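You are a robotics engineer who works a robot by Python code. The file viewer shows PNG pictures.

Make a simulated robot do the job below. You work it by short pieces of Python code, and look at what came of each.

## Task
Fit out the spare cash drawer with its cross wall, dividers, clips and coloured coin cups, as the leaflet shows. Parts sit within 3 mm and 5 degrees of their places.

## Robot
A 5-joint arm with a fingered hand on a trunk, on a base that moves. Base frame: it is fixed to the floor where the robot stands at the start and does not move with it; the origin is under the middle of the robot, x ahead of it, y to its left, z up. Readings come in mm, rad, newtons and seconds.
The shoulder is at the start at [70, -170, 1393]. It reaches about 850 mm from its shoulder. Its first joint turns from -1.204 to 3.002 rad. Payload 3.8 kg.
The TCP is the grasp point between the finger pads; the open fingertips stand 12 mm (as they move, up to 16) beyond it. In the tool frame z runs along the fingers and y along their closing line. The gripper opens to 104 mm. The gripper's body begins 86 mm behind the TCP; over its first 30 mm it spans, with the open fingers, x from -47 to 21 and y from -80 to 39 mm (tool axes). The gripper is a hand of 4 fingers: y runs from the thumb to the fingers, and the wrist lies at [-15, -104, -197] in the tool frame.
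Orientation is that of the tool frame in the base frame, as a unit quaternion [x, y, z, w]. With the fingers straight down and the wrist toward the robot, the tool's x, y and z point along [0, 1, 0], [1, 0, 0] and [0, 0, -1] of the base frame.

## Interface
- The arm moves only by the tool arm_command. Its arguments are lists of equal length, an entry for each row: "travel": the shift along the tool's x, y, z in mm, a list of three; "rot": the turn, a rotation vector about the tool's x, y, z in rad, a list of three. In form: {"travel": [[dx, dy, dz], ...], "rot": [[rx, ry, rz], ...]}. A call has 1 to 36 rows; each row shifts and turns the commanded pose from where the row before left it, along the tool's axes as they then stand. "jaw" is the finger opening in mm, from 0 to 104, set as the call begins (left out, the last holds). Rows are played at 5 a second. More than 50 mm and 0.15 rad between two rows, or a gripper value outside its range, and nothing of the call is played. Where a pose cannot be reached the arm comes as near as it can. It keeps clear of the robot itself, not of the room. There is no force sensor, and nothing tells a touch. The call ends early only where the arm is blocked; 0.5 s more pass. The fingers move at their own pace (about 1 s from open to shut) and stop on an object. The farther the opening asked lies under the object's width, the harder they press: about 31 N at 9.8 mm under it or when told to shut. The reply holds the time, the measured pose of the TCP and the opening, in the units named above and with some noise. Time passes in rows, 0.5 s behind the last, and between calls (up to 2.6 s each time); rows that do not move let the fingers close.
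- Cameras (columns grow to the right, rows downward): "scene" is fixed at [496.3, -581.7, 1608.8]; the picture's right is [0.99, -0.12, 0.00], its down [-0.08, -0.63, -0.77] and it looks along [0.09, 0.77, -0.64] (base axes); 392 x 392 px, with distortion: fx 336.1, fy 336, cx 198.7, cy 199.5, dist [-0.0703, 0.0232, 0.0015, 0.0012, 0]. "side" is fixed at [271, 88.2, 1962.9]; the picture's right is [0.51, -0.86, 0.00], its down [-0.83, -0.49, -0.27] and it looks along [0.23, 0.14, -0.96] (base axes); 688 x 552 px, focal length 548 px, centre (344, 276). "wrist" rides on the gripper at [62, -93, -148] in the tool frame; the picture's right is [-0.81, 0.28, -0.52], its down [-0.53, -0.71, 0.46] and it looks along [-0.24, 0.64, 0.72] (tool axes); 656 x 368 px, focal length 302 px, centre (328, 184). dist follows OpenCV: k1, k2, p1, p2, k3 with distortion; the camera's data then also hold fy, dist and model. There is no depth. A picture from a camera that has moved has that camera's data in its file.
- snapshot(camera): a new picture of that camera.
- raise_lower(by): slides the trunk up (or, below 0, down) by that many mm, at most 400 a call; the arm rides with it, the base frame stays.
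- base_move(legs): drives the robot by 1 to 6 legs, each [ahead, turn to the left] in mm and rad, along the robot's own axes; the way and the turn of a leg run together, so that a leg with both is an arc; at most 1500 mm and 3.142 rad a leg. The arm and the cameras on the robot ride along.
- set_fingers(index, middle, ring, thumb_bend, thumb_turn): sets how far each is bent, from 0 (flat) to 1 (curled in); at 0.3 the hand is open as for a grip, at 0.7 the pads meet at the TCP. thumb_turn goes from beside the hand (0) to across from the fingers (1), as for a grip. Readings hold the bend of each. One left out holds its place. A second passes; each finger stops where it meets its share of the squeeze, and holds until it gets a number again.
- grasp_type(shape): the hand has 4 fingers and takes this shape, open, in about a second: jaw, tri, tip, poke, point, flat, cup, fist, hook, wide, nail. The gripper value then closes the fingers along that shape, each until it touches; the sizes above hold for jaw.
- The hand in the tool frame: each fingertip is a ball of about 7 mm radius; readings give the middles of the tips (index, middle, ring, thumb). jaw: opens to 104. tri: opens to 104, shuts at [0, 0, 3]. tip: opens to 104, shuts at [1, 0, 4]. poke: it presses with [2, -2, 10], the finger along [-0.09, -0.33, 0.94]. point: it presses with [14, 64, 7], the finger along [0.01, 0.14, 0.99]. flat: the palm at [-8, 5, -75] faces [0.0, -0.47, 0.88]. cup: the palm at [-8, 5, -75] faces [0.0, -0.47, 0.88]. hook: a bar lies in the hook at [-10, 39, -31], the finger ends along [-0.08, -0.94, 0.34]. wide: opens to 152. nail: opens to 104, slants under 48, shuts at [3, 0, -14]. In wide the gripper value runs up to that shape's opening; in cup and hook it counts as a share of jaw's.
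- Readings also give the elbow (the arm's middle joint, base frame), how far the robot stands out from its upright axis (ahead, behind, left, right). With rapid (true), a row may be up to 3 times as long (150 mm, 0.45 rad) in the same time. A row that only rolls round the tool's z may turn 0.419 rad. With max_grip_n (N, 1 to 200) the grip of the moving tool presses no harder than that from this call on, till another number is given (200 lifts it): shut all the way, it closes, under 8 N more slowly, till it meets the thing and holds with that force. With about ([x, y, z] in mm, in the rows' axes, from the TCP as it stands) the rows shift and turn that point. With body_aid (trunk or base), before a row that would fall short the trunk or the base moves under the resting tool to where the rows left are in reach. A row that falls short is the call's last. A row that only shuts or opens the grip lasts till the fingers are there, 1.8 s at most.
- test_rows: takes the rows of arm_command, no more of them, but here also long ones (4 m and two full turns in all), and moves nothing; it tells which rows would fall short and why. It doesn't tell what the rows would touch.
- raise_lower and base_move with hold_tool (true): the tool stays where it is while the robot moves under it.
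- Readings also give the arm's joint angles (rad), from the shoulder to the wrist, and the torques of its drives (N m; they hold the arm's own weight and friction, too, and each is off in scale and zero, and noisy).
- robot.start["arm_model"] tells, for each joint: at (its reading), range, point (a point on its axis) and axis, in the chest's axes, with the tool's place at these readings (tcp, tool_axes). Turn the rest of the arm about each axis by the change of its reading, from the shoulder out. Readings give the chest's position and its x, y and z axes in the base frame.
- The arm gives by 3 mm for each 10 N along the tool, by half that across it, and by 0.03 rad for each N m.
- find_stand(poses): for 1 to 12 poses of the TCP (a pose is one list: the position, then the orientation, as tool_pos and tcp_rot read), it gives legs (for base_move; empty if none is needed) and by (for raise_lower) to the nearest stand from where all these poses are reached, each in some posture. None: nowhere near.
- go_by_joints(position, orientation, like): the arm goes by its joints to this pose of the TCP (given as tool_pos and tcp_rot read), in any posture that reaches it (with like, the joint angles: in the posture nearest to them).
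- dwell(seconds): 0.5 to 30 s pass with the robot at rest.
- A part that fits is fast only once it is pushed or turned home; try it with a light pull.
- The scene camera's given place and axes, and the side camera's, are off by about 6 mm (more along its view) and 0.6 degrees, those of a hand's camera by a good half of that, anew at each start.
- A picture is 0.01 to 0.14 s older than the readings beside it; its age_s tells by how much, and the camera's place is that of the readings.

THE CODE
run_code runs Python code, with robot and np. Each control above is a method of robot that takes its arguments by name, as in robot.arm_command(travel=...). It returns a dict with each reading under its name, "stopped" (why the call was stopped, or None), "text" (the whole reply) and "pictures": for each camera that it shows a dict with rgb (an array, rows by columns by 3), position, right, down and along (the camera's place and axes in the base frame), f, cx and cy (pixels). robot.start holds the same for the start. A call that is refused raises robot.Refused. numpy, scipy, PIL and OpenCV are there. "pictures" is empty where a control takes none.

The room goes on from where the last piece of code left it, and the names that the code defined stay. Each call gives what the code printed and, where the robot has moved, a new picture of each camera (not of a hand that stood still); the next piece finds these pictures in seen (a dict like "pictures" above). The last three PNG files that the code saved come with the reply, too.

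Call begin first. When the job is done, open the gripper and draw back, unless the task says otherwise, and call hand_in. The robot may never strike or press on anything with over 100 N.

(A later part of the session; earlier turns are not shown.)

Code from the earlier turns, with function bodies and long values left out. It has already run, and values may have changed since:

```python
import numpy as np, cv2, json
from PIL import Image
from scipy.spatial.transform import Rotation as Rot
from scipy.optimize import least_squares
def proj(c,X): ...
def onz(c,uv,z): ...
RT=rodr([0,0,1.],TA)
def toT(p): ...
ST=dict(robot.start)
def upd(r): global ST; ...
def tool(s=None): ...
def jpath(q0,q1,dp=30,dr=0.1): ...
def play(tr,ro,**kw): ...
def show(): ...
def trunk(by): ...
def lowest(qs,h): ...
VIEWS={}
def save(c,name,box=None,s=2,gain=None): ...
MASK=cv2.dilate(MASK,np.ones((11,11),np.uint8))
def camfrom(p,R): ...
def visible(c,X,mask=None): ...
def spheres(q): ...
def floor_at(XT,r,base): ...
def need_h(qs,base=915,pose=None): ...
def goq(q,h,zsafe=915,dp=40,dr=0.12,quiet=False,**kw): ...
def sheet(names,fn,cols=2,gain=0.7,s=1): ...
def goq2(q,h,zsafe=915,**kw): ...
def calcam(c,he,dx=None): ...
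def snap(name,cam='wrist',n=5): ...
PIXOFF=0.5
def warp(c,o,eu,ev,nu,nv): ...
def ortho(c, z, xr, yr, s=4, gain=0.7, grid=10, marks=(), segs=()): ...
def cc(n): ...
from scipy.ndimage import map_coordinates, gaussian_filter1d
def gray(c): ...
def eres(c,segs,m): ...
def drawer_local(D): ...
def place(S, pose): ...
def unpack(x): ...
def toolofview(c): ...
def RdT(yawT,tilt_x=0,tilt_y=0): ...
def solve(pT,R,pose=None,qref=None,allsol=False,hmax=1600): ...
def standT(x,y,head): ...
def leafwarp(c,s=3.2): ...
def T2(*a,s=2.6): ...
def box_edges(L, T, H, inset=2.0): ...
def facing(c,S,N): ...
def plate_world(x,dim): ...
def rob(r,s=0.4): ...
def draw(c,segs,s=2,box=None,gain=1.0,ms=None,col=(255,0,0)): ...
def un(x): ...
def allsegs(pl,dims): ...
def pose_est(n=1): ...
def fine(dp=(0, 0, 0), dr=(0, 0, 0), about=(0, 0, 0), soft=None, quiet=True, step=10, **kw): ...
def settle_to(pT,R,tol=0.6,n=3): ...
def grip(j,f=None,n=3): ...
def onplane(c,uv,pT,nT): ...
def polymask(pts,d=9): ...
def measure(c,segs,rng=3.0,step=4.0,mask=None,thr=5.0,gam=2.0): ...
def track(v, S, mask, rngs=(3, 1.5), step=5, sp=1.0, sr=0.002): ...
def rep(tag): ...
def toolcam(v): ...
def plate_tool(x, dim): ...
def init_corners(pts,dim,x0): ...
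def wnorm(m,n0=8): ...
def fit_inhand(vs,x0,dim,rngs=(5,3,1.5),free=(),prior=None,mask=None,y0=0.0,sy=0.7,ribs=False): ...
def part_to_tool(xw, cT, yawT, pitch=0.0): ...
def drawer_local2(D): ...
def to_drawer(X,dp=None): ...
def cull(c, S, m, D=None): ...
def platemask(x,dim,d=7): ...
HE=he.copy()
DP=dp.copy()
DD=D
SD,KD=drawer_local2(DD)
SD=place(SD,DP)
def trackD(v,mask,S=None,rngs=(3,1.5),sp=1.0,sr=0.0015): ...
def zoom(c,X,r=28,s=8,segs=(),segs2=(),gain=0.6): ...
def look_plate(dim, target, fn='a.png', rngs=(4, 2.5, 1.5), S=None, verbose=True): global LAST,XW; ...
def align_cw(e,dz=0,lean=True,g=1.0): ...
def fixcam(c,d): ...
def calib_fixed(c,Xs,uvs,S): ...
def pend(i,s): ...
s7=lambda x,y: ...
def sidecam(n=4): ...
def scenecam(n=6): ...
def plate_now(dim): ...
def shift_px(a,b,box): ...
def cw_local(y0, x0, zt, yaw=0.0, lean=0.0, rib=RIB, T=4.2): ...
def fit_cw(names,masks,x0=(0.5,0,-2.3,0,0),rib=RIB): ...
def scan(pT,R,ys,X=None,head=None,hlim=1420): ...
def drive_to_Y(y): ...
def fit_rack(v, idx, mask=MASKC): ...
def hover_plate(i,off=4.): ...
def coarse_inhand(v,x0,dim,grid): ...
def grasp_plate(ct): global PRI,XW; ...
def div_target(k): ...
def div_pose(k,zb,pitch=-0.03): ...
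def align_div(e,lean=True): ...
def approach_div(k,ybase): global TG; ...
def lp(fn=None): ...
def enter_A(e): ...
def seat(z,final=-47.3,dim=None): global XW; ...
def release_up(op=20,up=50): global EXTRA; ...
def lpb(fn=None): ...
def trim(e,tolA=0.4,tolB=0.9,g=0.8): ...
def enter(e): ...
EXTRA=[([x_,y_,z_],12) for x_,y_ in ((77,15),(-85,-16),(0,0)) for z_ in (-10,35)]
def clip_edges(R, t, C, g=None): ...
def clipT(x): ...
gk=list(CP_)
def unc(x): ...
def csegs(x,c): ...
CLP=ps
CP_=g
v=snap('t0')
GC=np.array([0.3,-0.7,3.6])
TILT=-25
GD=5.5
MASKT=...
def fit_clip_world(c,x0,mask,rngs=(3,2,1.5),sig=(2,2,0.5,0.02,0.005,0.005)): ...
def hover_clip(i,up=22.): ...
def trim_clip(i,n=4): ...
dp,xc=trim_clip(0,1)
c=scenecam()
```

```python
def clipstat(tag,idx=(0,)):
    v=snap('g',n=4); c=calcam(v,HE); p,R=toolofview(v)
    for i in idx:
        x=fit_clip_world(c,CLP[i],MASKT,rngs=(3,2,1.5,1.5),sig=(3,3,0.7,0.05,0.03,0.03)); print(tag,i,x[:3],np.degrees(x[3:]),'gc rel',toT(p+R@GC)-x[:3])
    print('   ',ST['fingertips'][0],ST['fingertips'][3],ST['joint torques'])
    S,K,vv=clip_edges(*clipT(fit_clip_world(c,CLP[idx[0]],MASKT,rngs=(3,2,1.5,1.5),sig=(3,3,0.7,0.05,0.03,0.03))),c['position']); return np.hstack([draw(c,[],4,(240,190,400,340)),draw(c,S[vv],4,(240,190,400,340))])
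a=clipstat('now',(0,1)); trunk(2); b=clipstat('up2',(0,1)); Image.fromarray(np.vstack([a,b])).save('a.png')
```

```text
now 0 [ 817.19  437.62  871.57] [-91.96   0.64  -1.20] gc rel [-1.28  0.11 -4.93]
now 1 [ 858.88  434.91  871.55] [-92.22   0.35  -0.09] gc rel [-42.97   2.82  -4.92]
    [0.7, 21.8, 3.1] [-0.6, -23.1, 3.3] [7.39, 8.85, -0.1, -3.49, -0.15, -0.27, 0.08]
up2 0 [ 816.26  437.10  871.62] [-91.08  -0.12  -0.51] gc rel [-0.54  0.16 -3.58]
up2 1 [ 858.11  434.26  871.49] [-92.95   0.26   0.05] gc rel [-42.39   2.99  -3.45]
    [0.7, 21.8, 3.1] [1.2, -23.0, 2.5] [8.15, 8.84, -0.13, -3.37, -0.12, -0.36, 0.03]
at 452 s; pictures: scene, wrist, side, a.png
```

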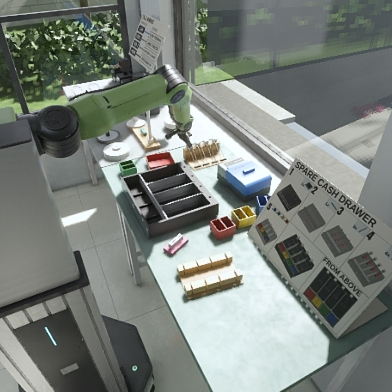

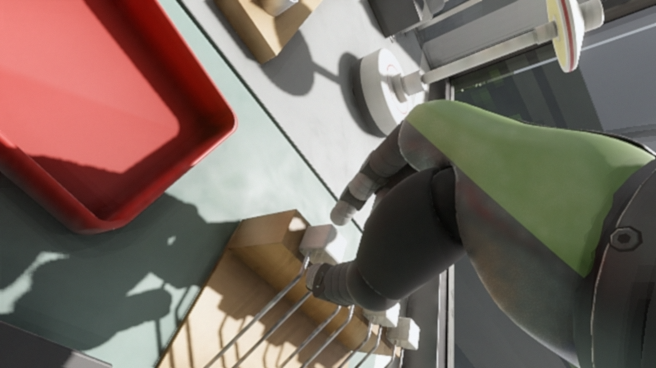

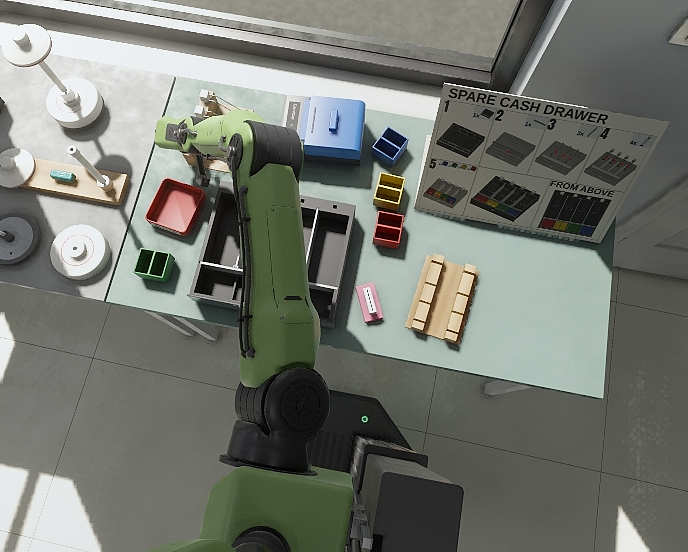

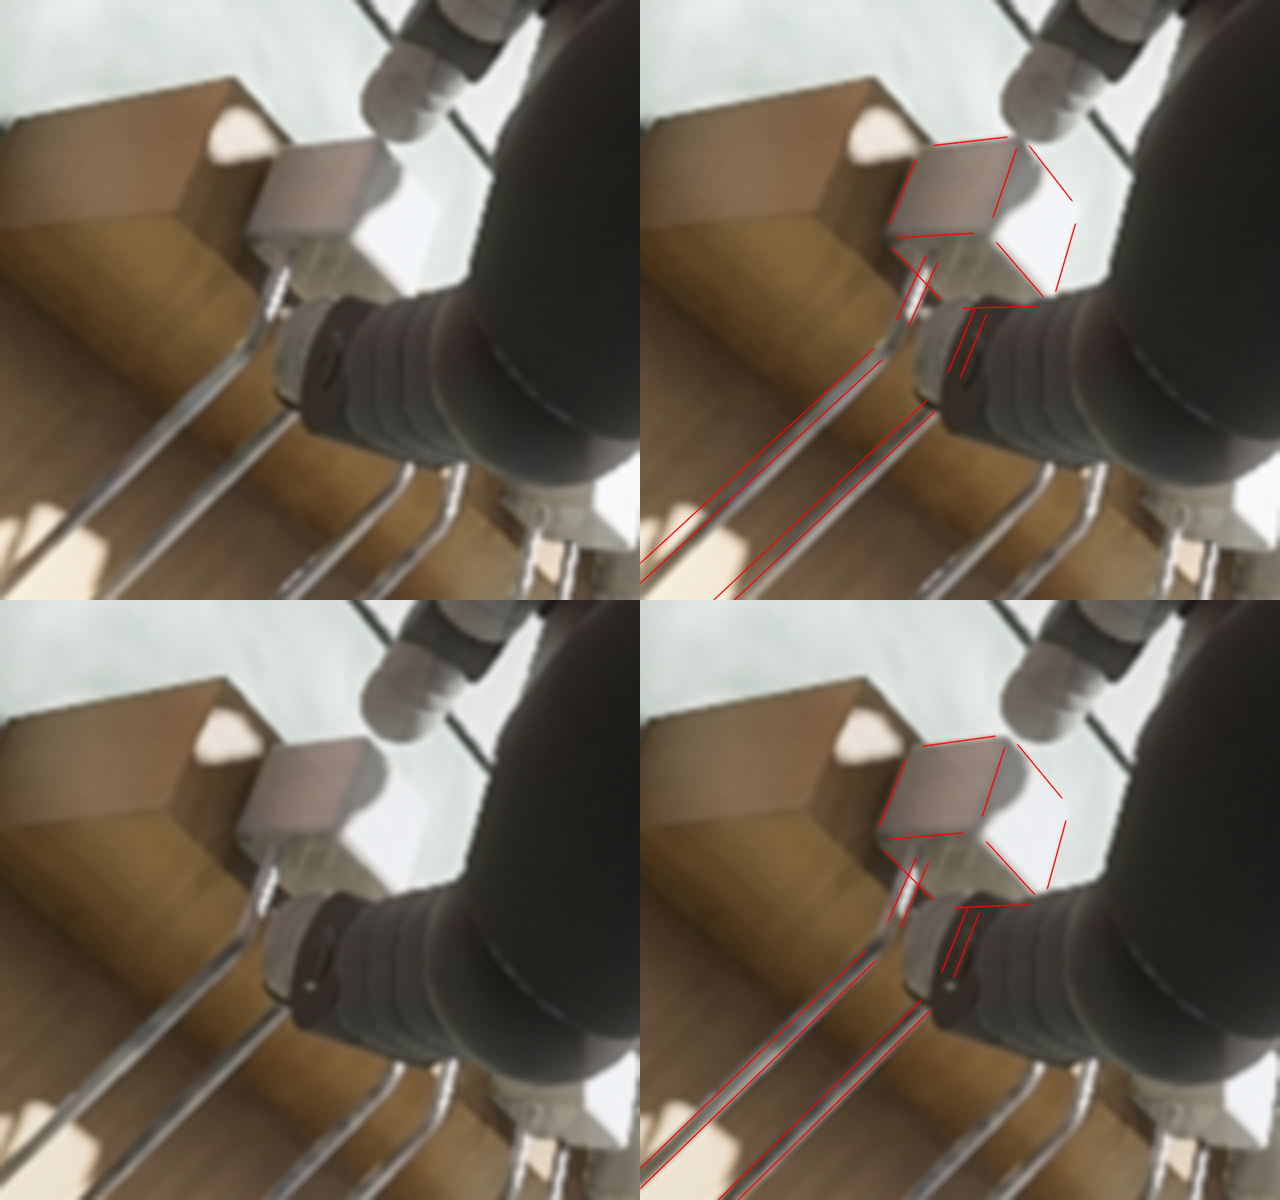

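```python
GD=3.7
fine((0.6,0,0)); a=clipstat('pre'); grip(0,15,n=6); b=clipstat('shut'); Image.fromarray(np.vstack([a,b])).save('a.png')
trunk(4); v=snap('w'); save(v,'b.png',(220,170,420,350),5); print(ST['opening'],ST['fingertips'],ST['joint torques'])
```

```text
pre 0 [ 816.39  437.27  871.49] [-90.98  -0.02  -0.45] gc rel [-0.60  0.09 -3.43]
    [0.7, 21.8, 3.1] [0.2, -22.9, 2.5] [8.21, 8.99, 0.36, -3.37, -0.1, -0.34, 0.11]
opening 11.0 [[8.2, 9.8, 4.4], [-7.6, -3.2, -57.0], [-25.0, -6.2, -64.9], [1.8, -16.3, 3.5]]
shut 0 [ 813.52  435.82  871.33] [-91.34  -0.53  -0.05] gc rel [ 3.36  1.96 -2.42]
    [8.2, 9.8, 4.4] [1.8, -16.3, 3.5] [6.67, 7.99, 0.14, -1.87, -0.12, 0.2, 0.0]
12.9 [[2.4, 9.5, 4.3], [-8.2, -2.6, -57.9], [-25.1, -4.5, -66.3], [3.8, -17.5, 3.3]] [7.44, 9.28, 0.15, -3.92, -0.15, -0.41, 0.1]
at 456 s; pictures: scene, wrist, side, a.png, b.png
```

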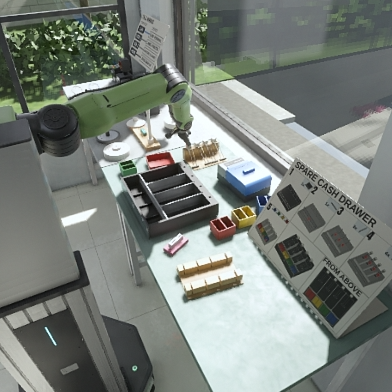

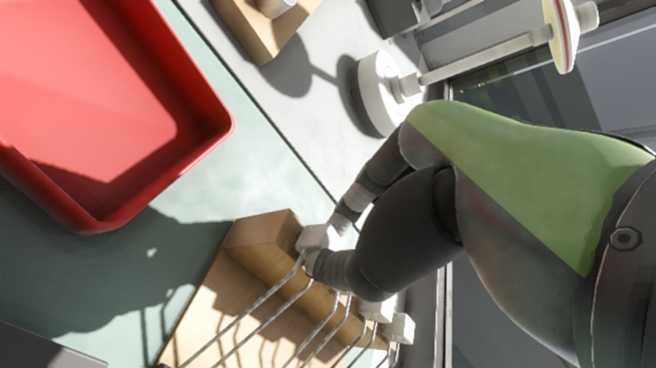

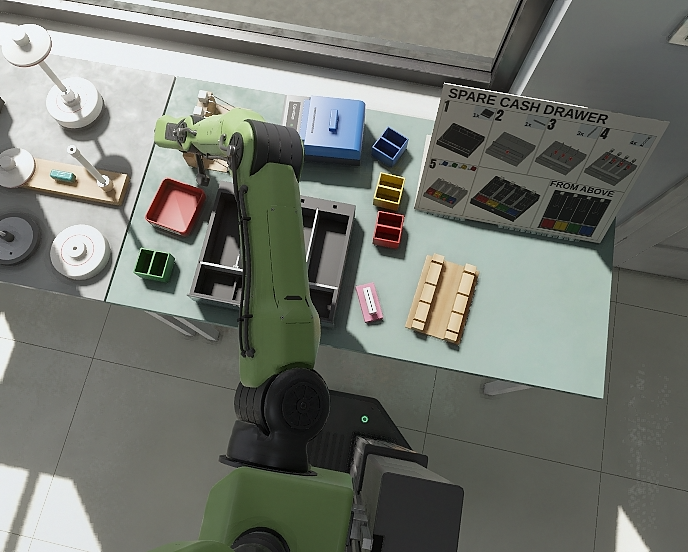

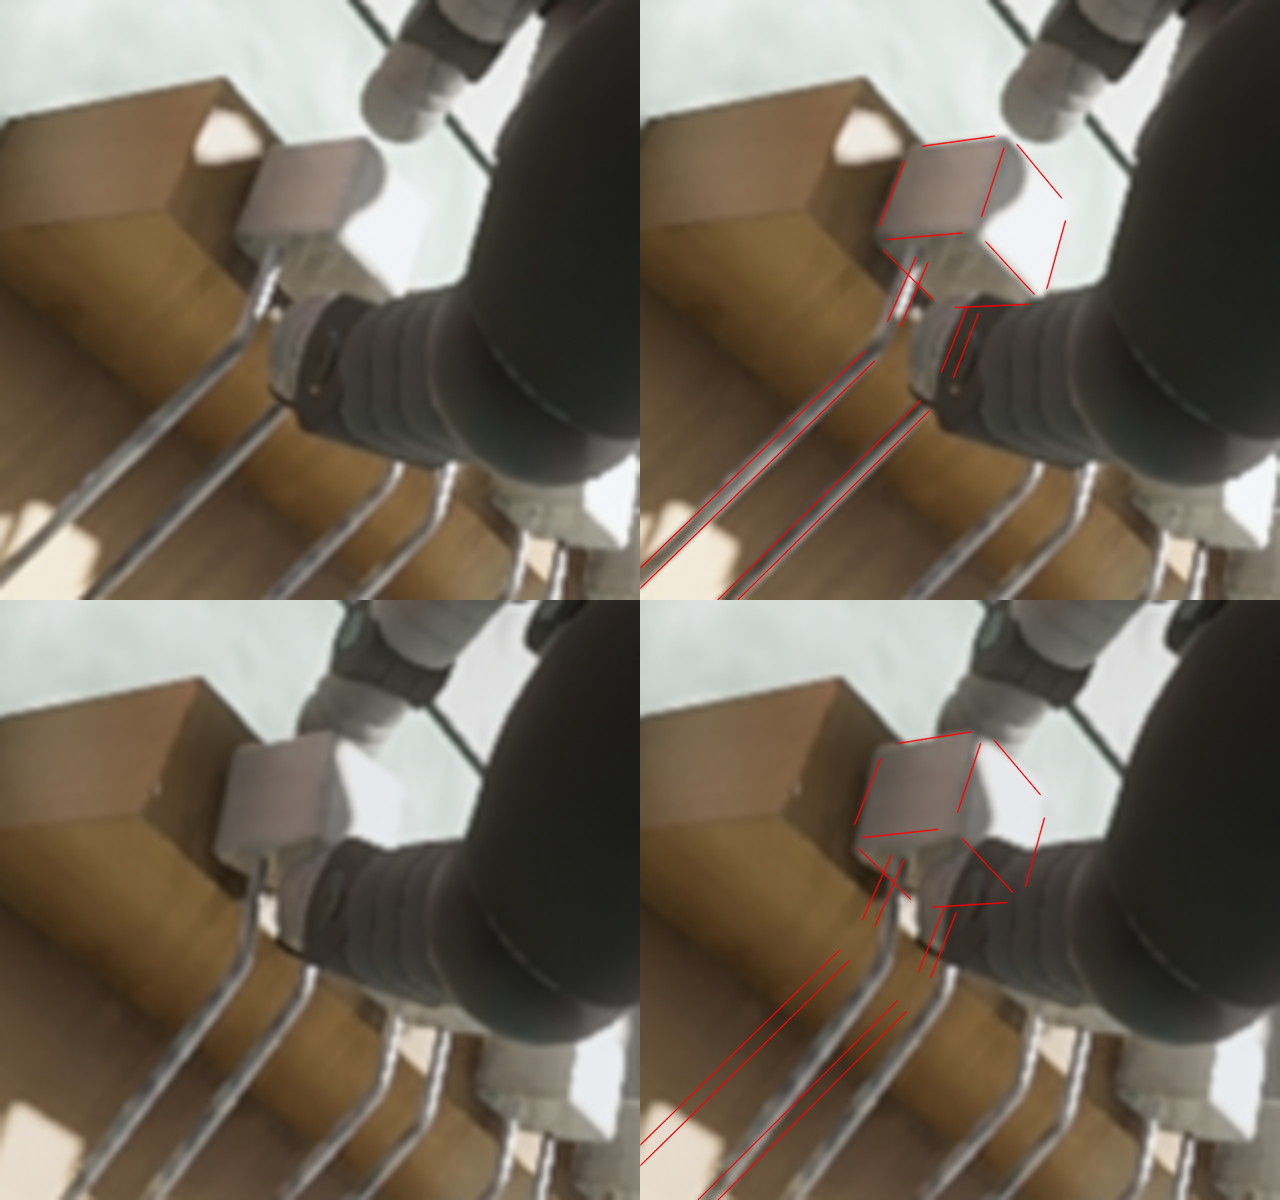

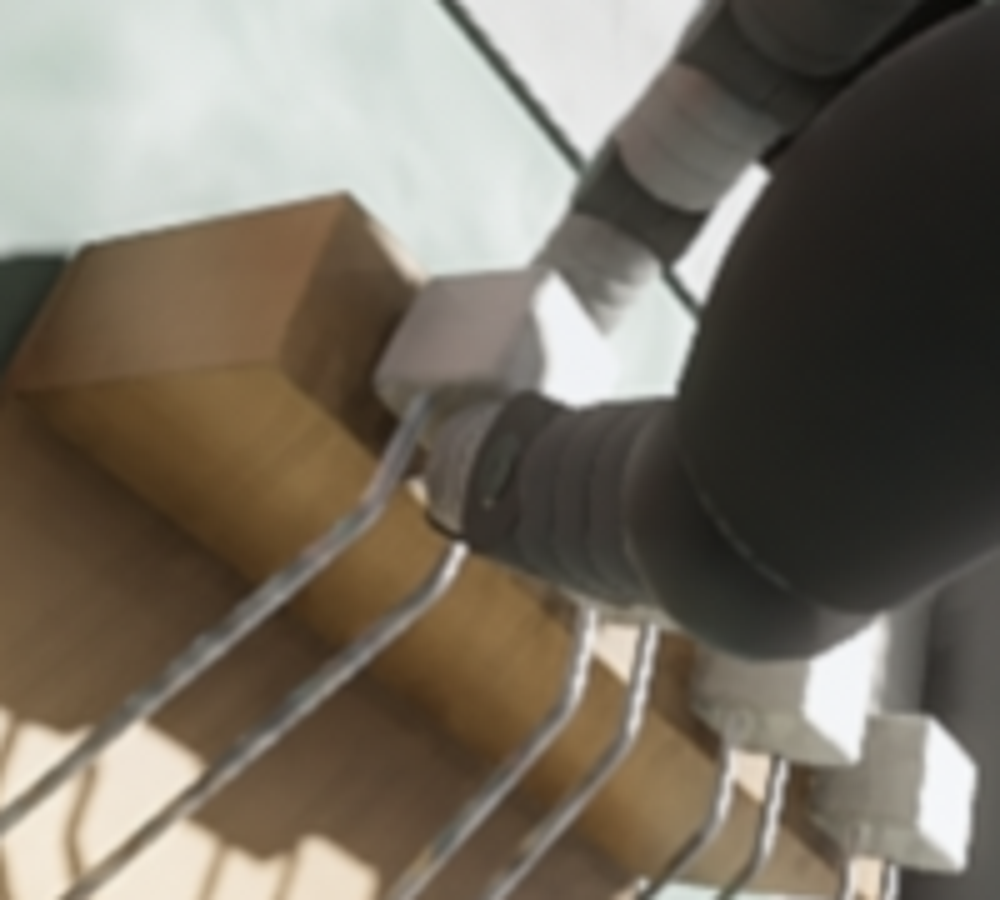

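```python
MASKP=polymask([(327,222),(340,195),(355,165),(372,145),(402,115),(415,97),(450,95),(520,114),(656,146),(656,368),(560,368),(497,322),(467,259),(400,295),(375,303),(345,292),(312,279),(303,268),(306,255),(322,248),(354,250),(362,215),(343,236)],3)
RCL0=(RdT(0,0,TILT).T@RT@Rot.from_euler('Z',np.pi).as_matrix())  # clip axes in the tool frame, nominal
def clip_tool(x): return Rot.from_rotvec(RCL0@x[3:6]).as_matrix()@RCL0,x[:3]   # x[3:6]: turns about the clip's own axes
C0T=camfrom(np.zeros(3),np.eye(3))
def coarse_clip(v,x0,grid,mask):
    g=cv2.GaussianBlur(np.asarray(v['rgb'],np.float32),(0,0),0.8); gx=cv2.Sobel(g,cv2.CV_32F,1,0)/8; gy=cv2.Sobel(g,cv2.CV_32F,0,1)/8
    R0_,t0=clip_tool(x0); S,K,vv=clip_edges(R0_,t0,C0T['position']); S=(S[vv]-t0)@R0_; K=K[vv]; X0=[];D0=[]
    for (A,B_),k in zip(S,K):
        n=14 if k=='w2' else 4
        for t in (np.arange(n)+.5)/n: X0.append(A+t*(B_-A)); D0.append((B_-A)/np.linalg.norm(B_-A))
    X0=np.array(X0);D0=np.array(D0)
    def score(x):
        R,t=clip_tool(x); X=X0@R.T+t; uv=proj(C0T,X); d=proj(C0T,X+D0@R.T)-uv; d/=np.linalg.norm(d,axis=1)[:,None]
        ok=(uv[:,0]>2)&(uv[:,0]<653)&(uv[:,1]>2)&(uv[:,1]<365); u=np.clip(uv[:,0],0,655).astype(int); w=np.clip(uv[:,1],0,367).astype(int)
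        s=np.abs(-gx[w,u]*d[:,1,None]+gy[w,u]*d[:,0,None]).max(-1)-0.7*np.abs(gx[w,u]*d[:,0,None]+gy[w,u]*d[:,1,None]).max(-1); ok&=mask[w,u]==0
        return np.sqrt(np.clip(s[ok],0,25)).sum()/max(ok.sum(),60)
    rs=np.random.RandomState(0); pop=x0+rs.uniform(-1,1,(1500,6))*grid; sc_=np.array([score(x) for x in pop])
    for f in (0.25,0.12,0.06):
        el=pop[np.argsort(-sc_)[:25]]; pop=np.r_[el,np.repeat(el,24,0)+rs.randn(600,6)*grid*f]; sc_=np.array([score(x) for x in pop])
    return pop[np.argmax(sc_)],sc_.max()
def fit_clip_tool(v,x0,mask=None,rngs=(2.5,1.5,1.2),useft=True):
    mask=MASKP if mask is None else mask; c=toolcam(v); x=x0.copy(); ft=np.array(v['st']['fingertips']); mid=(ft[0]+ft[3])/2
    for rng in rngs:
        S,K,vv=clip_edges(*clip_tool(x),c['position']); m=wnorm(measure(c,S[vv],rng,2.,mask,thr=3),7)
        def f(x):
            R,t=clip_tool(x); ml=R.T@(mid-t)
            return np.r_[rob(eres(c,clip_edges(R,t,c['position'])[0][vv],m),0.3*rng)*m[:,7],(x-x0)/[5,5,5,.2,.2,.2],(ml-[0,0,-3.7])/[0.8,3,2]]
        s=least_squares(f,x,x_scale=[1,1,1,.02,.02,.02]); x=s.x
    S,K,vv=clip_edges(*clip_tool(x),c['position']); return x,S[vv],m,np.sqrt(np.diag(np.linalg.pinv(s.jac.T@s.jac)))
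XC0=np.r_[GC+RCL0@[0,0,GD]+[2,-3,0],0,0,0]
XC,sc_=coarse_clip(v,XC0,np.array([4,3,3,0.15,0.12,0.25]),MASKP); print(XC,sc_)
for i in range(4):
    if i: upd(robot.dwell(seconds=1)); v=snap('w',n=3)
    XC,S,m,sd=fit_clip_tool(v,XC); print(XC[:3],np.degrees(XC[3:]),ST['fingertips'][0],ST['fingertips'][3])
print(sd); c=toolcam(v); Image.fromarray(np.hstack([draw(c,[],3,(160,170,380,368)),draw(c,S,3,(160,170,380,368))])).save('a.png')
```

```text
[-0.29 -1.29  0.41 -0.10 -0.08 -0.13] 3.8418744078486338
[ 0.49 -2.91 -1.39] [-7.45 -3.44 -5.76] [2.4, 9.5, 4.3] [3.8, -17.5, 3.3]
[ 0.93 -1.33 -1.78] [-3.81 -5.31 -8.66] [1.3, 11.1, 4.4] [3.4, -15.2, 2.0]
[ 0.83 -1.23 -0.77] [ 0.39 -0.11 -6.51] [1.3, 11.1, 4.4] [2.6, -15.3, 2.8]
[ 0.32 -1.34 -0.42] [-2.33  0.25 -6.46] [1.2, 11.7, 3.6] [2.6, -15.3, 2.8]
[ 0.33  0.55  0.87  0.02  0.02  0.01]
at 459 s; pictures: scene, wrist, side, a.png
```

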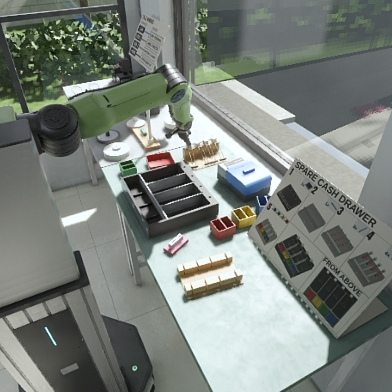

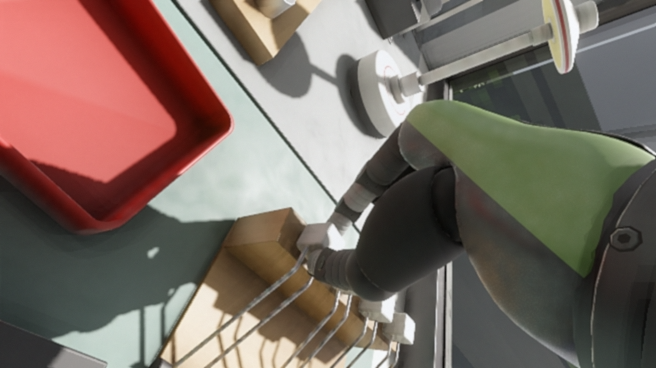

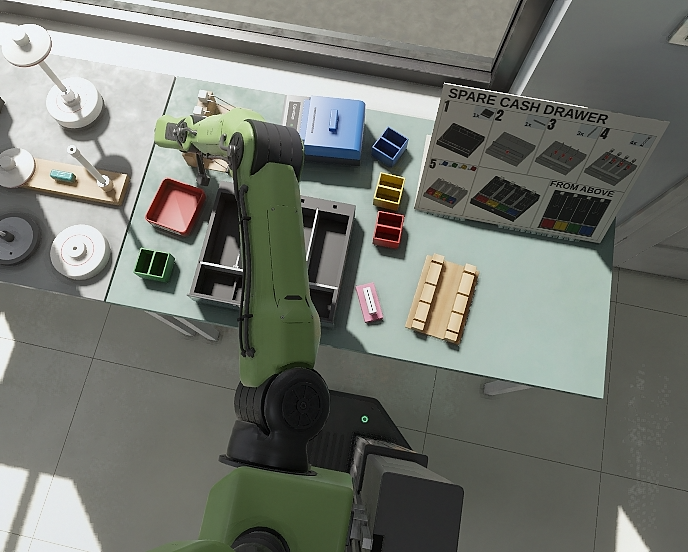

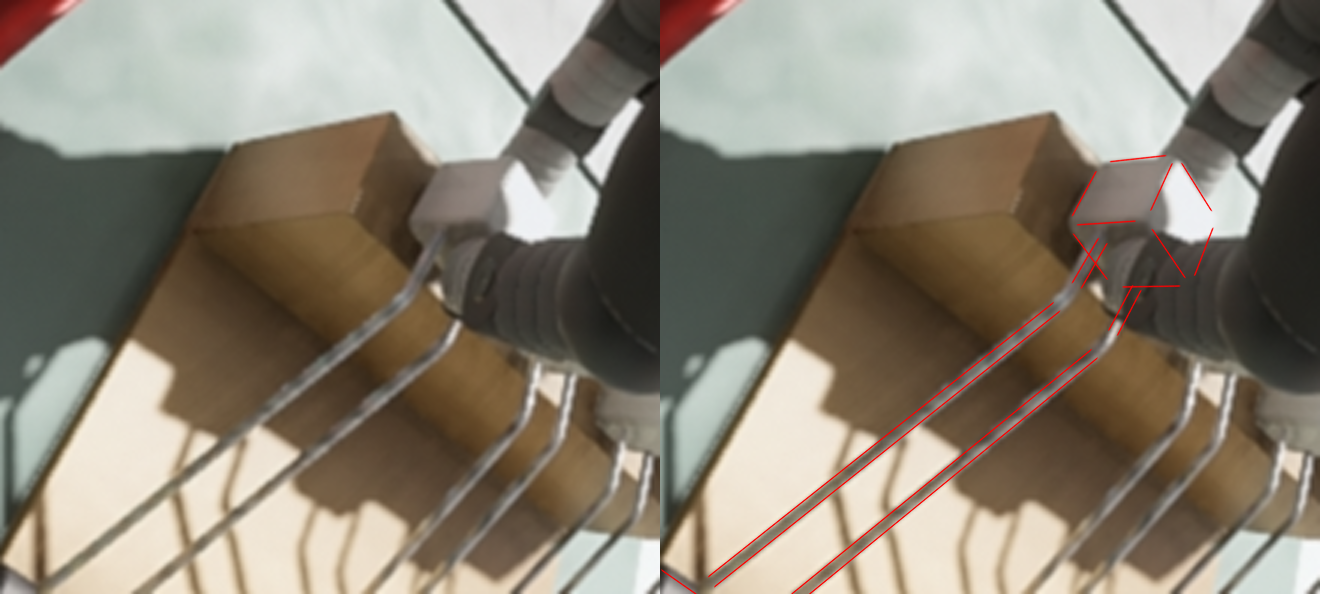

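```python
ims=[]
for dz in (4,5,6,10):
    trunk(dz); upd(robot.dwell(seconds=0.5)); v=snap('w%d'%len(ims),n=4); XC,S,m,sd=fit_clip_tool(v,XC,rngs=(5,3,1.5,1.2)); print(XC[:3],np.degrees(XC[3:]),ST['opening'],ST['fingertips'][0],ST['fingertips'][3],ST['joint torques'][3])
    ims.append(draw(toolcam(v),[],5,(240,200,370,310),gain=0.85))
Image.fromarray(np.vstack([np.hstack(ims[:2]),np.hstack(ims[2:])])).save('a.png')
c=toolcam(v); Image.fromarray(np.hstack([draw(c,[],3,(160,170,380,368)),draw(c,S,3,(160,170,380,368))])).save('b.png')
```

```text
[-0.83 -1.18 -0.01] [-3.41  0.40 -4.05] 11.4 [1.2, 11.7, 3.6] [1.0, -14.1, 2.9] -3.4
[-1.04 -1.15  0.10] [-1.58 -0.74 -2.57] 11.3 [1.2, 11.7, 3.6] [1.0, -14.1, 2.9] -3.47
[-1.08 -1.00 -0.46] [-2.83 -3.76 -2.65] 11.3 [1.2, 11.7, 3.6] [1.0, -14.1, 2.9] -3.34
[-1.20 -0.81 -0.29] [-3.10 -3.91 -2.61] 11.3 [1.2, 11.7, 3.6] [1.0, -14.1, 2.9] -3.44
at 464 s; pictures: scene, wrist, side, a.png, b.png
```

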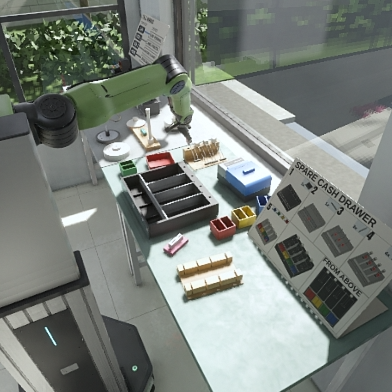

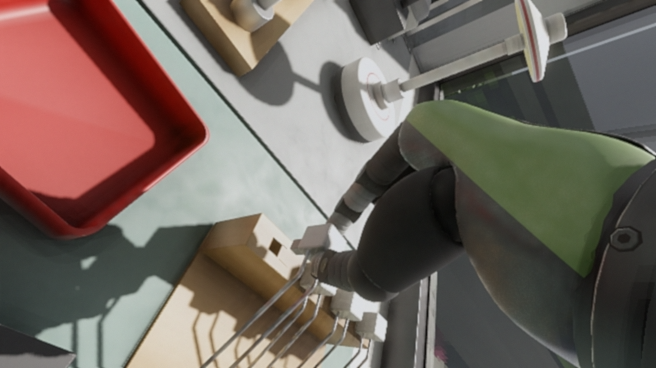

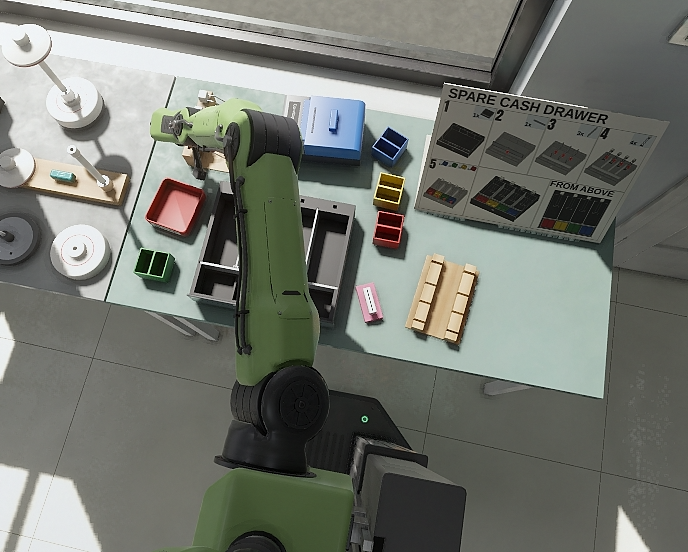

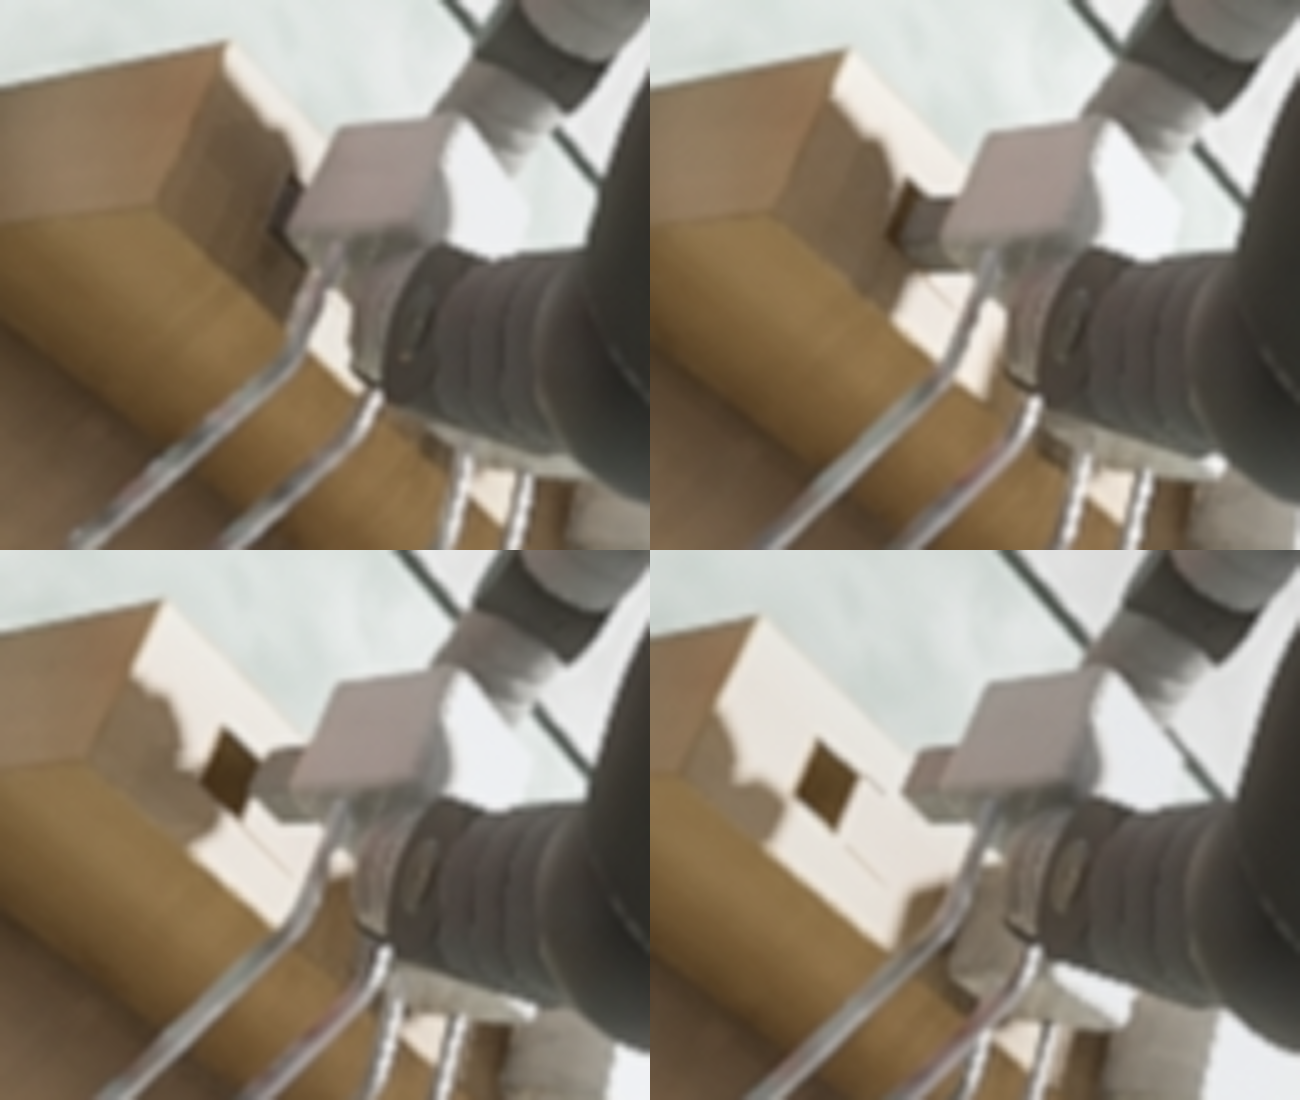

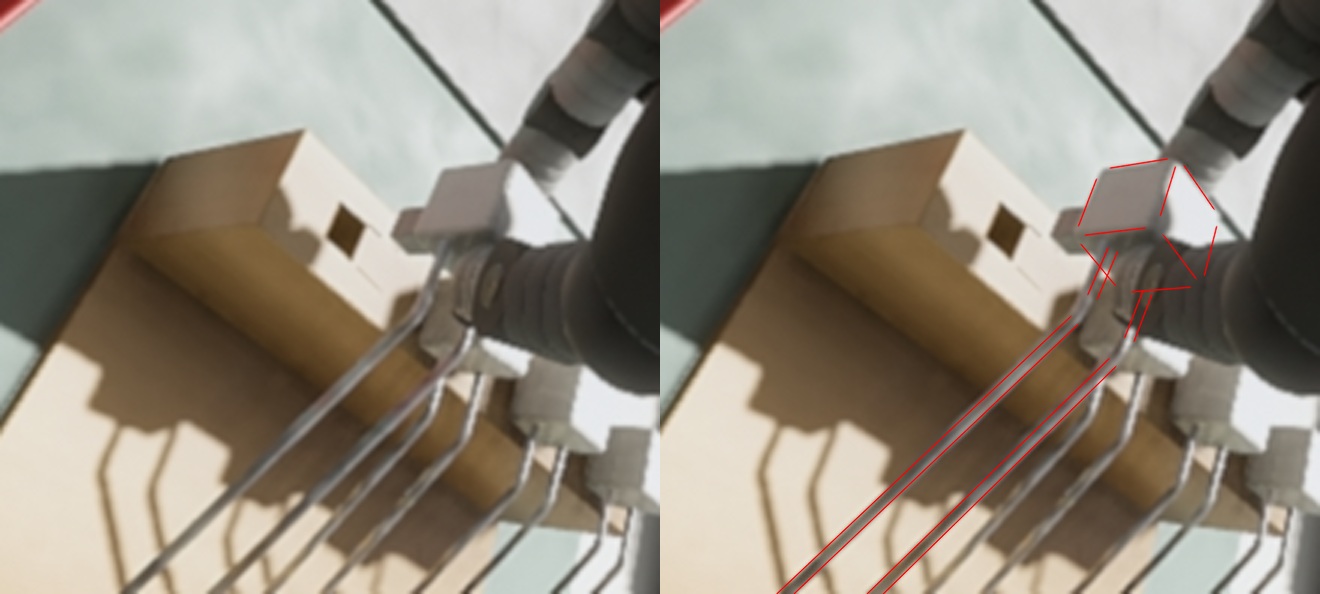

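```python
c=cc('w3'); px=lambda x,y:(240+(x-650)/5,200+(y-550)/5)
hc=np.array([toT(onz(c,px(*p),851.7)) for p in [(818,737),(861,777),(836,833),(792,790)]]); print('hole',hc,hc.mean(0))
print('holder corners',[toT(onz(c,px(*p),851.7)) for p in [(755,614),(680,773)]])
for i in (2,3):
    x=fit_clip_world(c,CLP[i]+[0,-3,0,0,0,0],MASKP,rngs=(4,3,2,1.5),sig=(3,3,0.3,0.03,0.005,0.005)); print(i,x[:3],np.degrees(x[3]))
c1=cc('k1'); c0=cc('k0'); print('orig corners',T2(('k1',(833,306)),('k0',(581,248)),s=3)[0],T2(('k1',(749,264)),('k0',(595,378)),s=3)[0])
PEG=dict(ps=6.8,pl=12.,pu=0.)
_ce=clip_edges
def peg_edges(R,t,C,pg=None):
    pg=pg or PEG; Cl=R.T@(C-t); h=CP_['h']; a=pg['ps']/2; zb=-h-pg['pl']; u=pg['pu']; S=[];N=[]
    for sx in (1,-1):
        for sy in (1,-1): S.append([(u+sx*a,sy*a,zb+1.2),(u+sx*a,sy*a,zb+5)]); N.append([(sx,0,0),(0,sy,0)])
        S.append([(u+sx*a,-a+1.2,zb),(u+sx*a,a-1.2,zb)]); N.append([(sx,0,0),(0,0,-1)]); S.append([(u-a+1.2,sx*a,zb),(u+a-1.2,sx*a,zb)]); N.append([(0,sx,0),(0,0,-1)])
    S=np.array(S,float); v=Cl-S.mean(1); fc=(np.array(N)*v[:,None]).sum(-1); return S@R.T+t,np.array(['peg']*len(S)),(fc.max(1)>0)&(fc.min(1)<0)
v=VIEWS['w3']; c=toolcam(v); R,t=clip_tool(XC); y=np.array([6.8,12.,0.])
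for rng in (2.5,1.5):
    S,K,vv=peg_edges(R,t,c['position'],dict(zip(PEG,y))); m=measure(c,S[vv],rng,1.5,MASKP)
    y=least_squares(lambda y:np.r_[rob(eres(c,peg_edges(R,t,c['position'],dict(zip(PEG,y)))[0][vv],m)),(y-[6.8,12,0])/[1,3,3]],y).x
print(y); S,K,vv=peg_edges(R,t,c['position'],dict(zip(PEG,y))); S2,K2,v2=clip_edges(R,t,c['position']); Image.fromarray(draw(c,np.r_[S[vv],S2[v2]],12,(265,210,355,285),ms=m)).save('a.png')
```

```text
hole [[ 808.98  442.84  851.70]
 [ 818.66  442.77  851.70]
 [ 818.42  433.78  851.70]
 [ 808.66  434.29  851.70]] [ 813.68  438.42  851.70]
holder corners [array([ 791.11,  450.10,  851.70]), array([ 791.96,  426.05,  851.70])]
2 [ 897.17  432.60  871.44] -91.8944068406686
3 [ 939.57  431.17  871.46] -91.22083479178745
orig corners [ 793.45  450.18  851.44] [ 792.75  425.26  851.72]
[ 7.05 12.37 -1.09]
at 464 s; pictures: a.png
```

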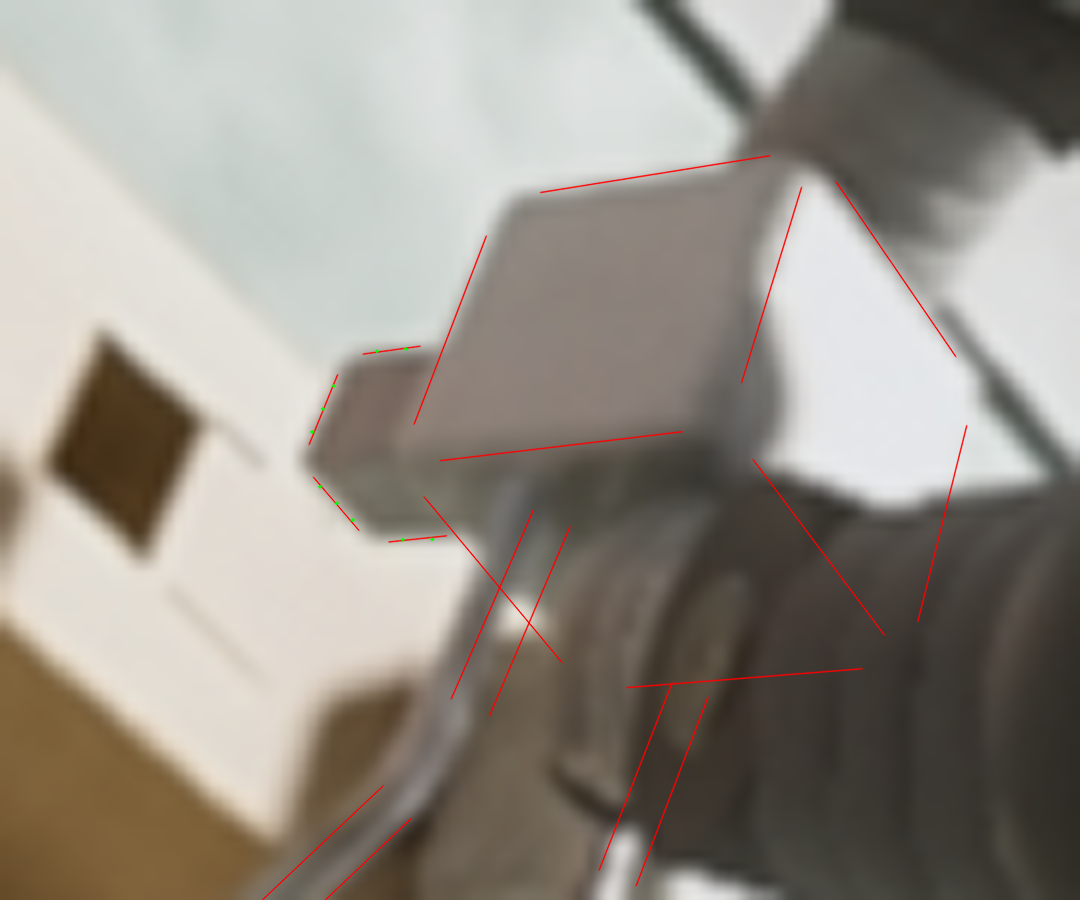

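```python
def measure_wire(c,segs,rw,rng,step,mask):
    g=gray(c); out=[]; ss=np.arange(-rng-5,rng+5.01,0.25)
    for i,(A,B) in enumerate(segs):
        L=np.linalg.norm(B-A); n=max(1,int(L/step)); ts=(np.arange(n)+.5)/n
        X=A+ts[:,None]*(B-A); z=(X-c['position'])@c['along']; uv=proj(c,X); d=proj(c,X+(B-A)/L*0.5)-uv; d/=np.linalg.norm(d,axis=1)[:,None]
        for t,p,dd,zz in zip(ts,uv,d,z):
            if not(8<p[0]<648 and 8<p[1]<360) or mask[int(p[1]),int(p[0])]: continue
            nn=np.array([-dd[1],dd[0]]); tt=np.linspace(-2.5,2.5,7); pts=p[None,None]+ss[:,None,None]*nn+tt[None,:,None]*dd-PIXOFF
            pr=np.stack([map_coordinates(g[...,ch],[pts[...,1],pts[...,0]],order=1,mode='nearest').mean(1) for ch in range(3)],1)
            w=rw*c['f']/zz; o=np.arange(-rng,rng+.01,0.125); I=lambda s:np.stack([np.interp(s,ss,pr[:,ch]) for ch in range(3)],1)
            ring=(I(o-w-1.4)+I(o+w+1.4))/2; asym=np.linalg.norm(I(o-w-1.4)-I(o+w+1.4),axis=1)
            ins=np.mean([np.linalg.norm(I(o+k*w)-ring,axis=1) for k in (-.6,-.2,.2,.6)],0); s=ins-0.5*asym
            j=int(np.argmax(s*np.exp(-0.25*(o/rng)**2)))
            if s[j]<8 or j in (0,len(o)-1): continue
            out.append((i,t,nn[0],nn[1],*(p+o[j]*nn),min(1,s[j]/30)))
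    return np.array(out).reshape(-1,7)
PEG=dict(ps=7.,pl=12.,pu=0.)
def clip_all(R,t,C,g=None,peg=True):
    S,K,vv=clip_edges(R,t,C,g); w=np.isin(K,['w1','w2']); Sw=(S[w][0::2]+S[w][1::2])/2
    o=[(S[~w],K[~w],vv[~w]),(Sw,K[w][0::2],np.ones(4,bool))]+([peg_edges(R,t,C)] if peg else [])
    return [np.concatenate([k[j] for k in o]) for j in range(3)]
def meas_clip(c,S,K,vv,rng,mask):
    w=np.isin(K,['w1','w2']); ie=np.where(vv&~w)[0]; iw=np.where(w)[0]
    a=measure(c,S[ie],rng,2.,mask,thr=3,gam=1.6); b=measure_wire(c,S[iw],1.0,rng,2.5,mask)
    a[:,0]=ie[a[:,0].astype(int)]; b[:,0]=iw[b[:,0].astype(int)]; return wnorm(np.r_[a,b],7)
vn=['k0','k1','k2']; x=np.r_[CLP[:,:4].ravel(),[CP_[k] for k in gk],np.zeros(18)]; x00=x.copy()
def csegs(x,c):
    ps,g,_=unc(x); o=[clip_all(*clipT(p),c['position'],g,False) for p in ps]; return [np.concatenate([k[j] for k in o]) for j in range(3)]
for rng in (2,1.3):
    Ms=[]
    for n,d in zip(vn,unc(x)[2]):
        c=calcam(VIEWS[n],HE,d); Ms.append(meas_clip(c,*csegs(x,c),rng,MASK))
    def f(x):
        r=[]
        for n,d,m in zip(vn,unc(x)[2],Ms):
            c=calcam(VIEWS[n],HE,d); r.append(rob(eres(c,csegs(x,c)[0],m))*m[:,7])
        dv=unc(x)[2]; return np.concatenate(r+[(dv[:,:3]/.45).ravel(),(dv[:,3:]/.001).ravel(),(x[16:28]-x00[16:28])/1.5])
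    x=least_squares(f,x,x_scale='jac',max_nfev=8).x
ps,g,dv=unc(x); print(ps[:,:3],np.degrees(ps[:,3]),{k:round(float(v),2) for k,v in g.items()}); CP_=g
def fit_clip_tool(v,x0,mask=None,rngs=(2.5,1.5,1.2),pr=None):
    mask=MASKP if mask is None else mask; c=toolcam(v); x=x0.copy(); ft=np.array(v['st']['fingertips']); mid=(ft[0]+ft[3])/2
    for rng in rngs:
        S,K,vv=clip_all(*clip_tool(x),c['position']); m=meas_clip(c,S,K,vv,rng,mask)
        def f(x):
            R,t=clip_tool(x); ml=R.T@(mid-t)
            return np.r_[rob(eres(c,clip_all(R,t,c['position'])[0],m),0.35*rng)*m[:,7],(x-x0)/([5,5,5,.2,.2,.2] if pr is None else pr),(ml-[0,0,-3.7])/[0.6,2,1.5]]
        s=least_squares(f,x,x_scale=[1,1,1,.02,.02,.02]); x=s.x
    S,K,vv=clip_all(*clip_tool(x),c['position']); return x,S[vv],m,np.sqrt(np.diag(np.linalg.pinv(s.jac.T@s.jac)))
def pegtip(x): R,t=clip_tool(x); return t+R@[0,0,-CP_['h']-PEG['pl']]
for n in ('w2','w3'):
    XC,S,m,sd=fit_clip_tool(VIEWS[n],XC,rngs=(3,2,1.5,1.2)); print(XC[:3],np.degrees(XC[3:]),pegtip(XC),sd)
Image.fromarray(draw(toolcam(VIEWS['w3']),S,7,(200,205,360,368),ms=m)).save('a.png')
```

```text
[[ 814.76  437.13  871.48]
 [ 856.71  436.01  871.55]
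 [ 898.73  434.70  871.52]
 [ 940.66  433.65  871.52]] [-91.67 -91.58 -91.59 -91.60] {'a': 17.08, 'b': 18.96, 'h': 18.86, 's': 7.04, 'zw': -11.04, 'u1': 23.37, 'z1': -11.61, 'u2': 86.43, 'z2': -63.43, 'r': 4.53, 'l': 29.45, 'rw': 0.95}
[-0.97 -0.93 -0.34] [-1.67 -2.10 -1.44] [12.88 -2.04 27.21] [ 0.32  0.46  0.75  0.02  0.01  0.01]
[-1.00 -0.81 -0.26] [-2.13 -2.45 -1.40] [13.08 -2.12 27.18] [ 0.32  0.46  0.74  0.02  0.01  0.01]
at 464 s; pictures: a.png
```

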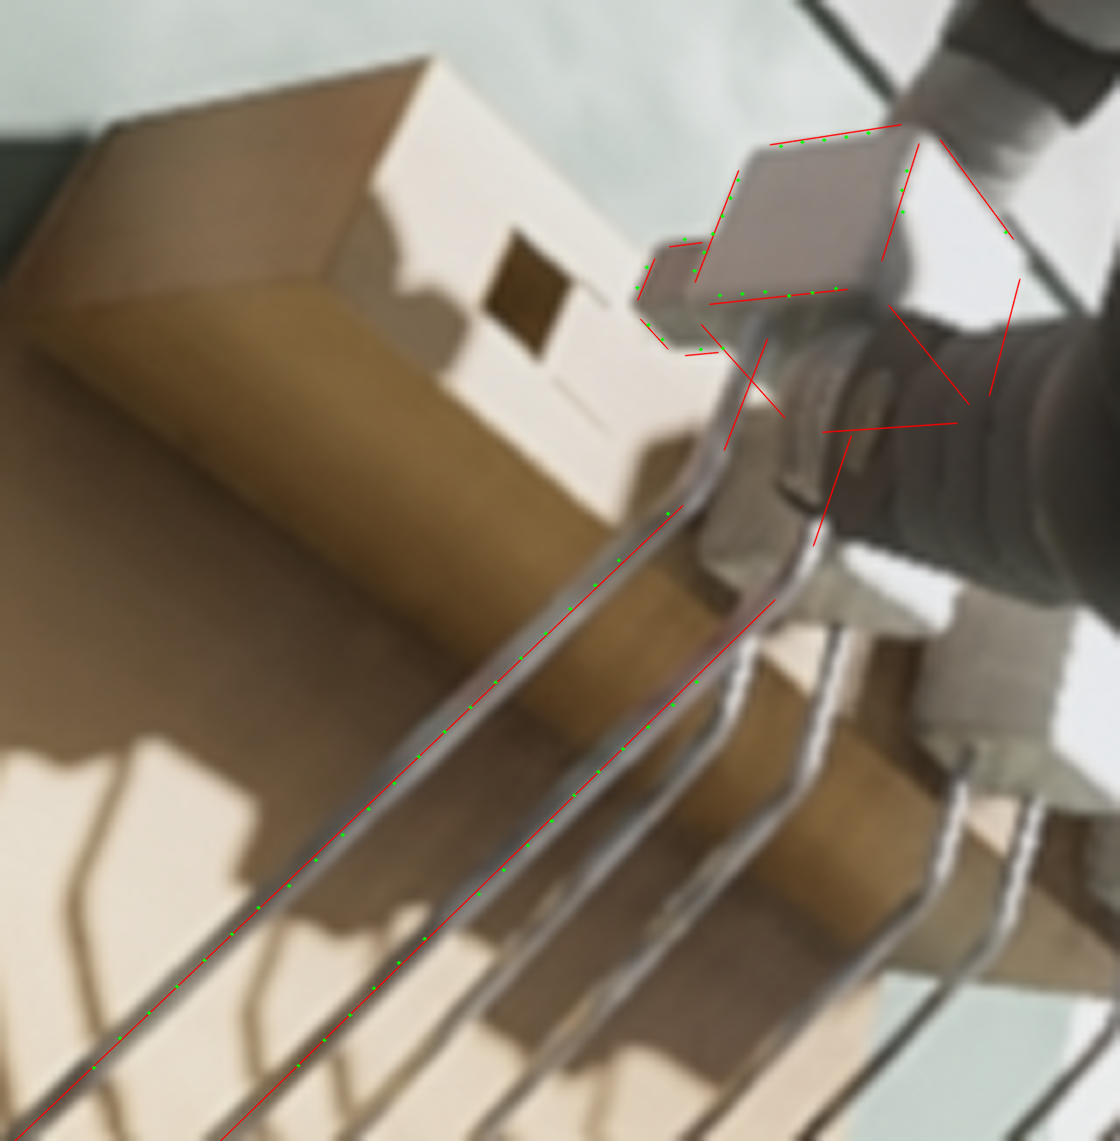

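```python
def hole(k): return np.array([0,(1.5-k)*DD['pitch'],0.])
def clip_pose(k,zt):
    Rw=RT@Rot.from_euler('Z',np.pi+DP[3]).as_matrix(); Rc_,t=clip_tool(XC); R=Rw@Rc_.T
    return toT(place(hole(k)+[0,0,zt],DP))-toT(R@pegtip(XC)),R
SDC=SD[(KD=='rim')|(KD=='vback')]
def wiremask(S,d=9):
    m=np.zeros((368,656),np.uint8)
    for A,B_ in S: cv2.line(m,*[tuple(np.round(u).astype(int).tolist()) for u in proj(C0T,[A,B_])],1,d)
    return m
def look_clip(k,fn=None,rngs=(2.5,1.5,1.2),n=5):
    global XC,LAST
    v=snap('w',n=n); XC,S,m,sd=fit_clip_tool(v,XC,rngs=rngs); Rc_,t=clip_tool(XC)
    Sa,Ka,_=clip_all(Rc_,t,C0T['position']); body=Sa[np.isin(Ka,['cube','peg'])].reshape(-1,3)
    mask=MASKP|wiremask(Sa[np.isin(Ka,['w1','w2','roll'])])|polymask(cv2.convexHull(proj(C0T,body).astype(np.int32))[:,0],5)
    p,R,c,md,dd=trackD(v,mask,SDC)
    tip=to_drawer(p+R@pegtip(XC))-hole(k); Rw=RT@Rot.from_euler('Z',np.pi+DP[3]).as_matrix(); dr=toT(Rot.from_matrix(Rw@(R@Rc_).T).as_rotvec())
    print('inhand',XC[:3],np.degrees(XC[3:]),'| tip',tip,'need turn',np.degrees(dr),'| d',dd[:3],len(md))
    if fn:
        a,b=zoom(c,p+R@pegtip(XC),r=33,s=10,segs=p+S@R.T,segs2=SDC,gain=0.8); Image.fromarray(np.hstack([a,b])).save(fn)
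    LAST=dict(p=p,R=R,c=c,v=v,dr=dr); return tip
def carry_clip(k,zt=62):
    global EXTRA
    EXTRA=[(clip_tool(XC)[0]@[CP_['u2'],0,CP_['z2']],18),(pegtip(XC),6)]
    trunk(955-tool()[0][2]); drive_to_Y(toT(place(hole(k),DP))[1]-335)
    pT,R=clip_pose(k,zt); q,h=solve(pT,R,qref=np.array([0.15,0.73,1.1,-1.6,1.2])); print(q,h); goq2(q,h,zsafe=874,dp=25,dr=0.08); upd(robot.dwell(seconds=1))
    return look_clip(k,'a.png',rngs=(5,3,1.5,1.2))
tip=carry_clip(0)
```

```text
[ 0.15  0.79  1.28 -1.75  1.15] 1396.4489044130353
tcpT [ 733.78  303.86  949.20] yawT 1.25 zaxis [  44 -458 -888] open 11.3 chestT [ 130.96  -29.36 1397.10] headT 90.16 q [0.152, 0.794, 1.271, -1.74, 1.141]
inhand [-0.59 -1.46 -1.06] [-0.36 -1.91 -0.15] | tip [ 0.41 -3.01 62.29] need turn [ 1.81  0.28 -1.41] | d [ 0.11  0.56  0.95] 159
at 476 s; pictures: scene, wrist, side, a.png
```

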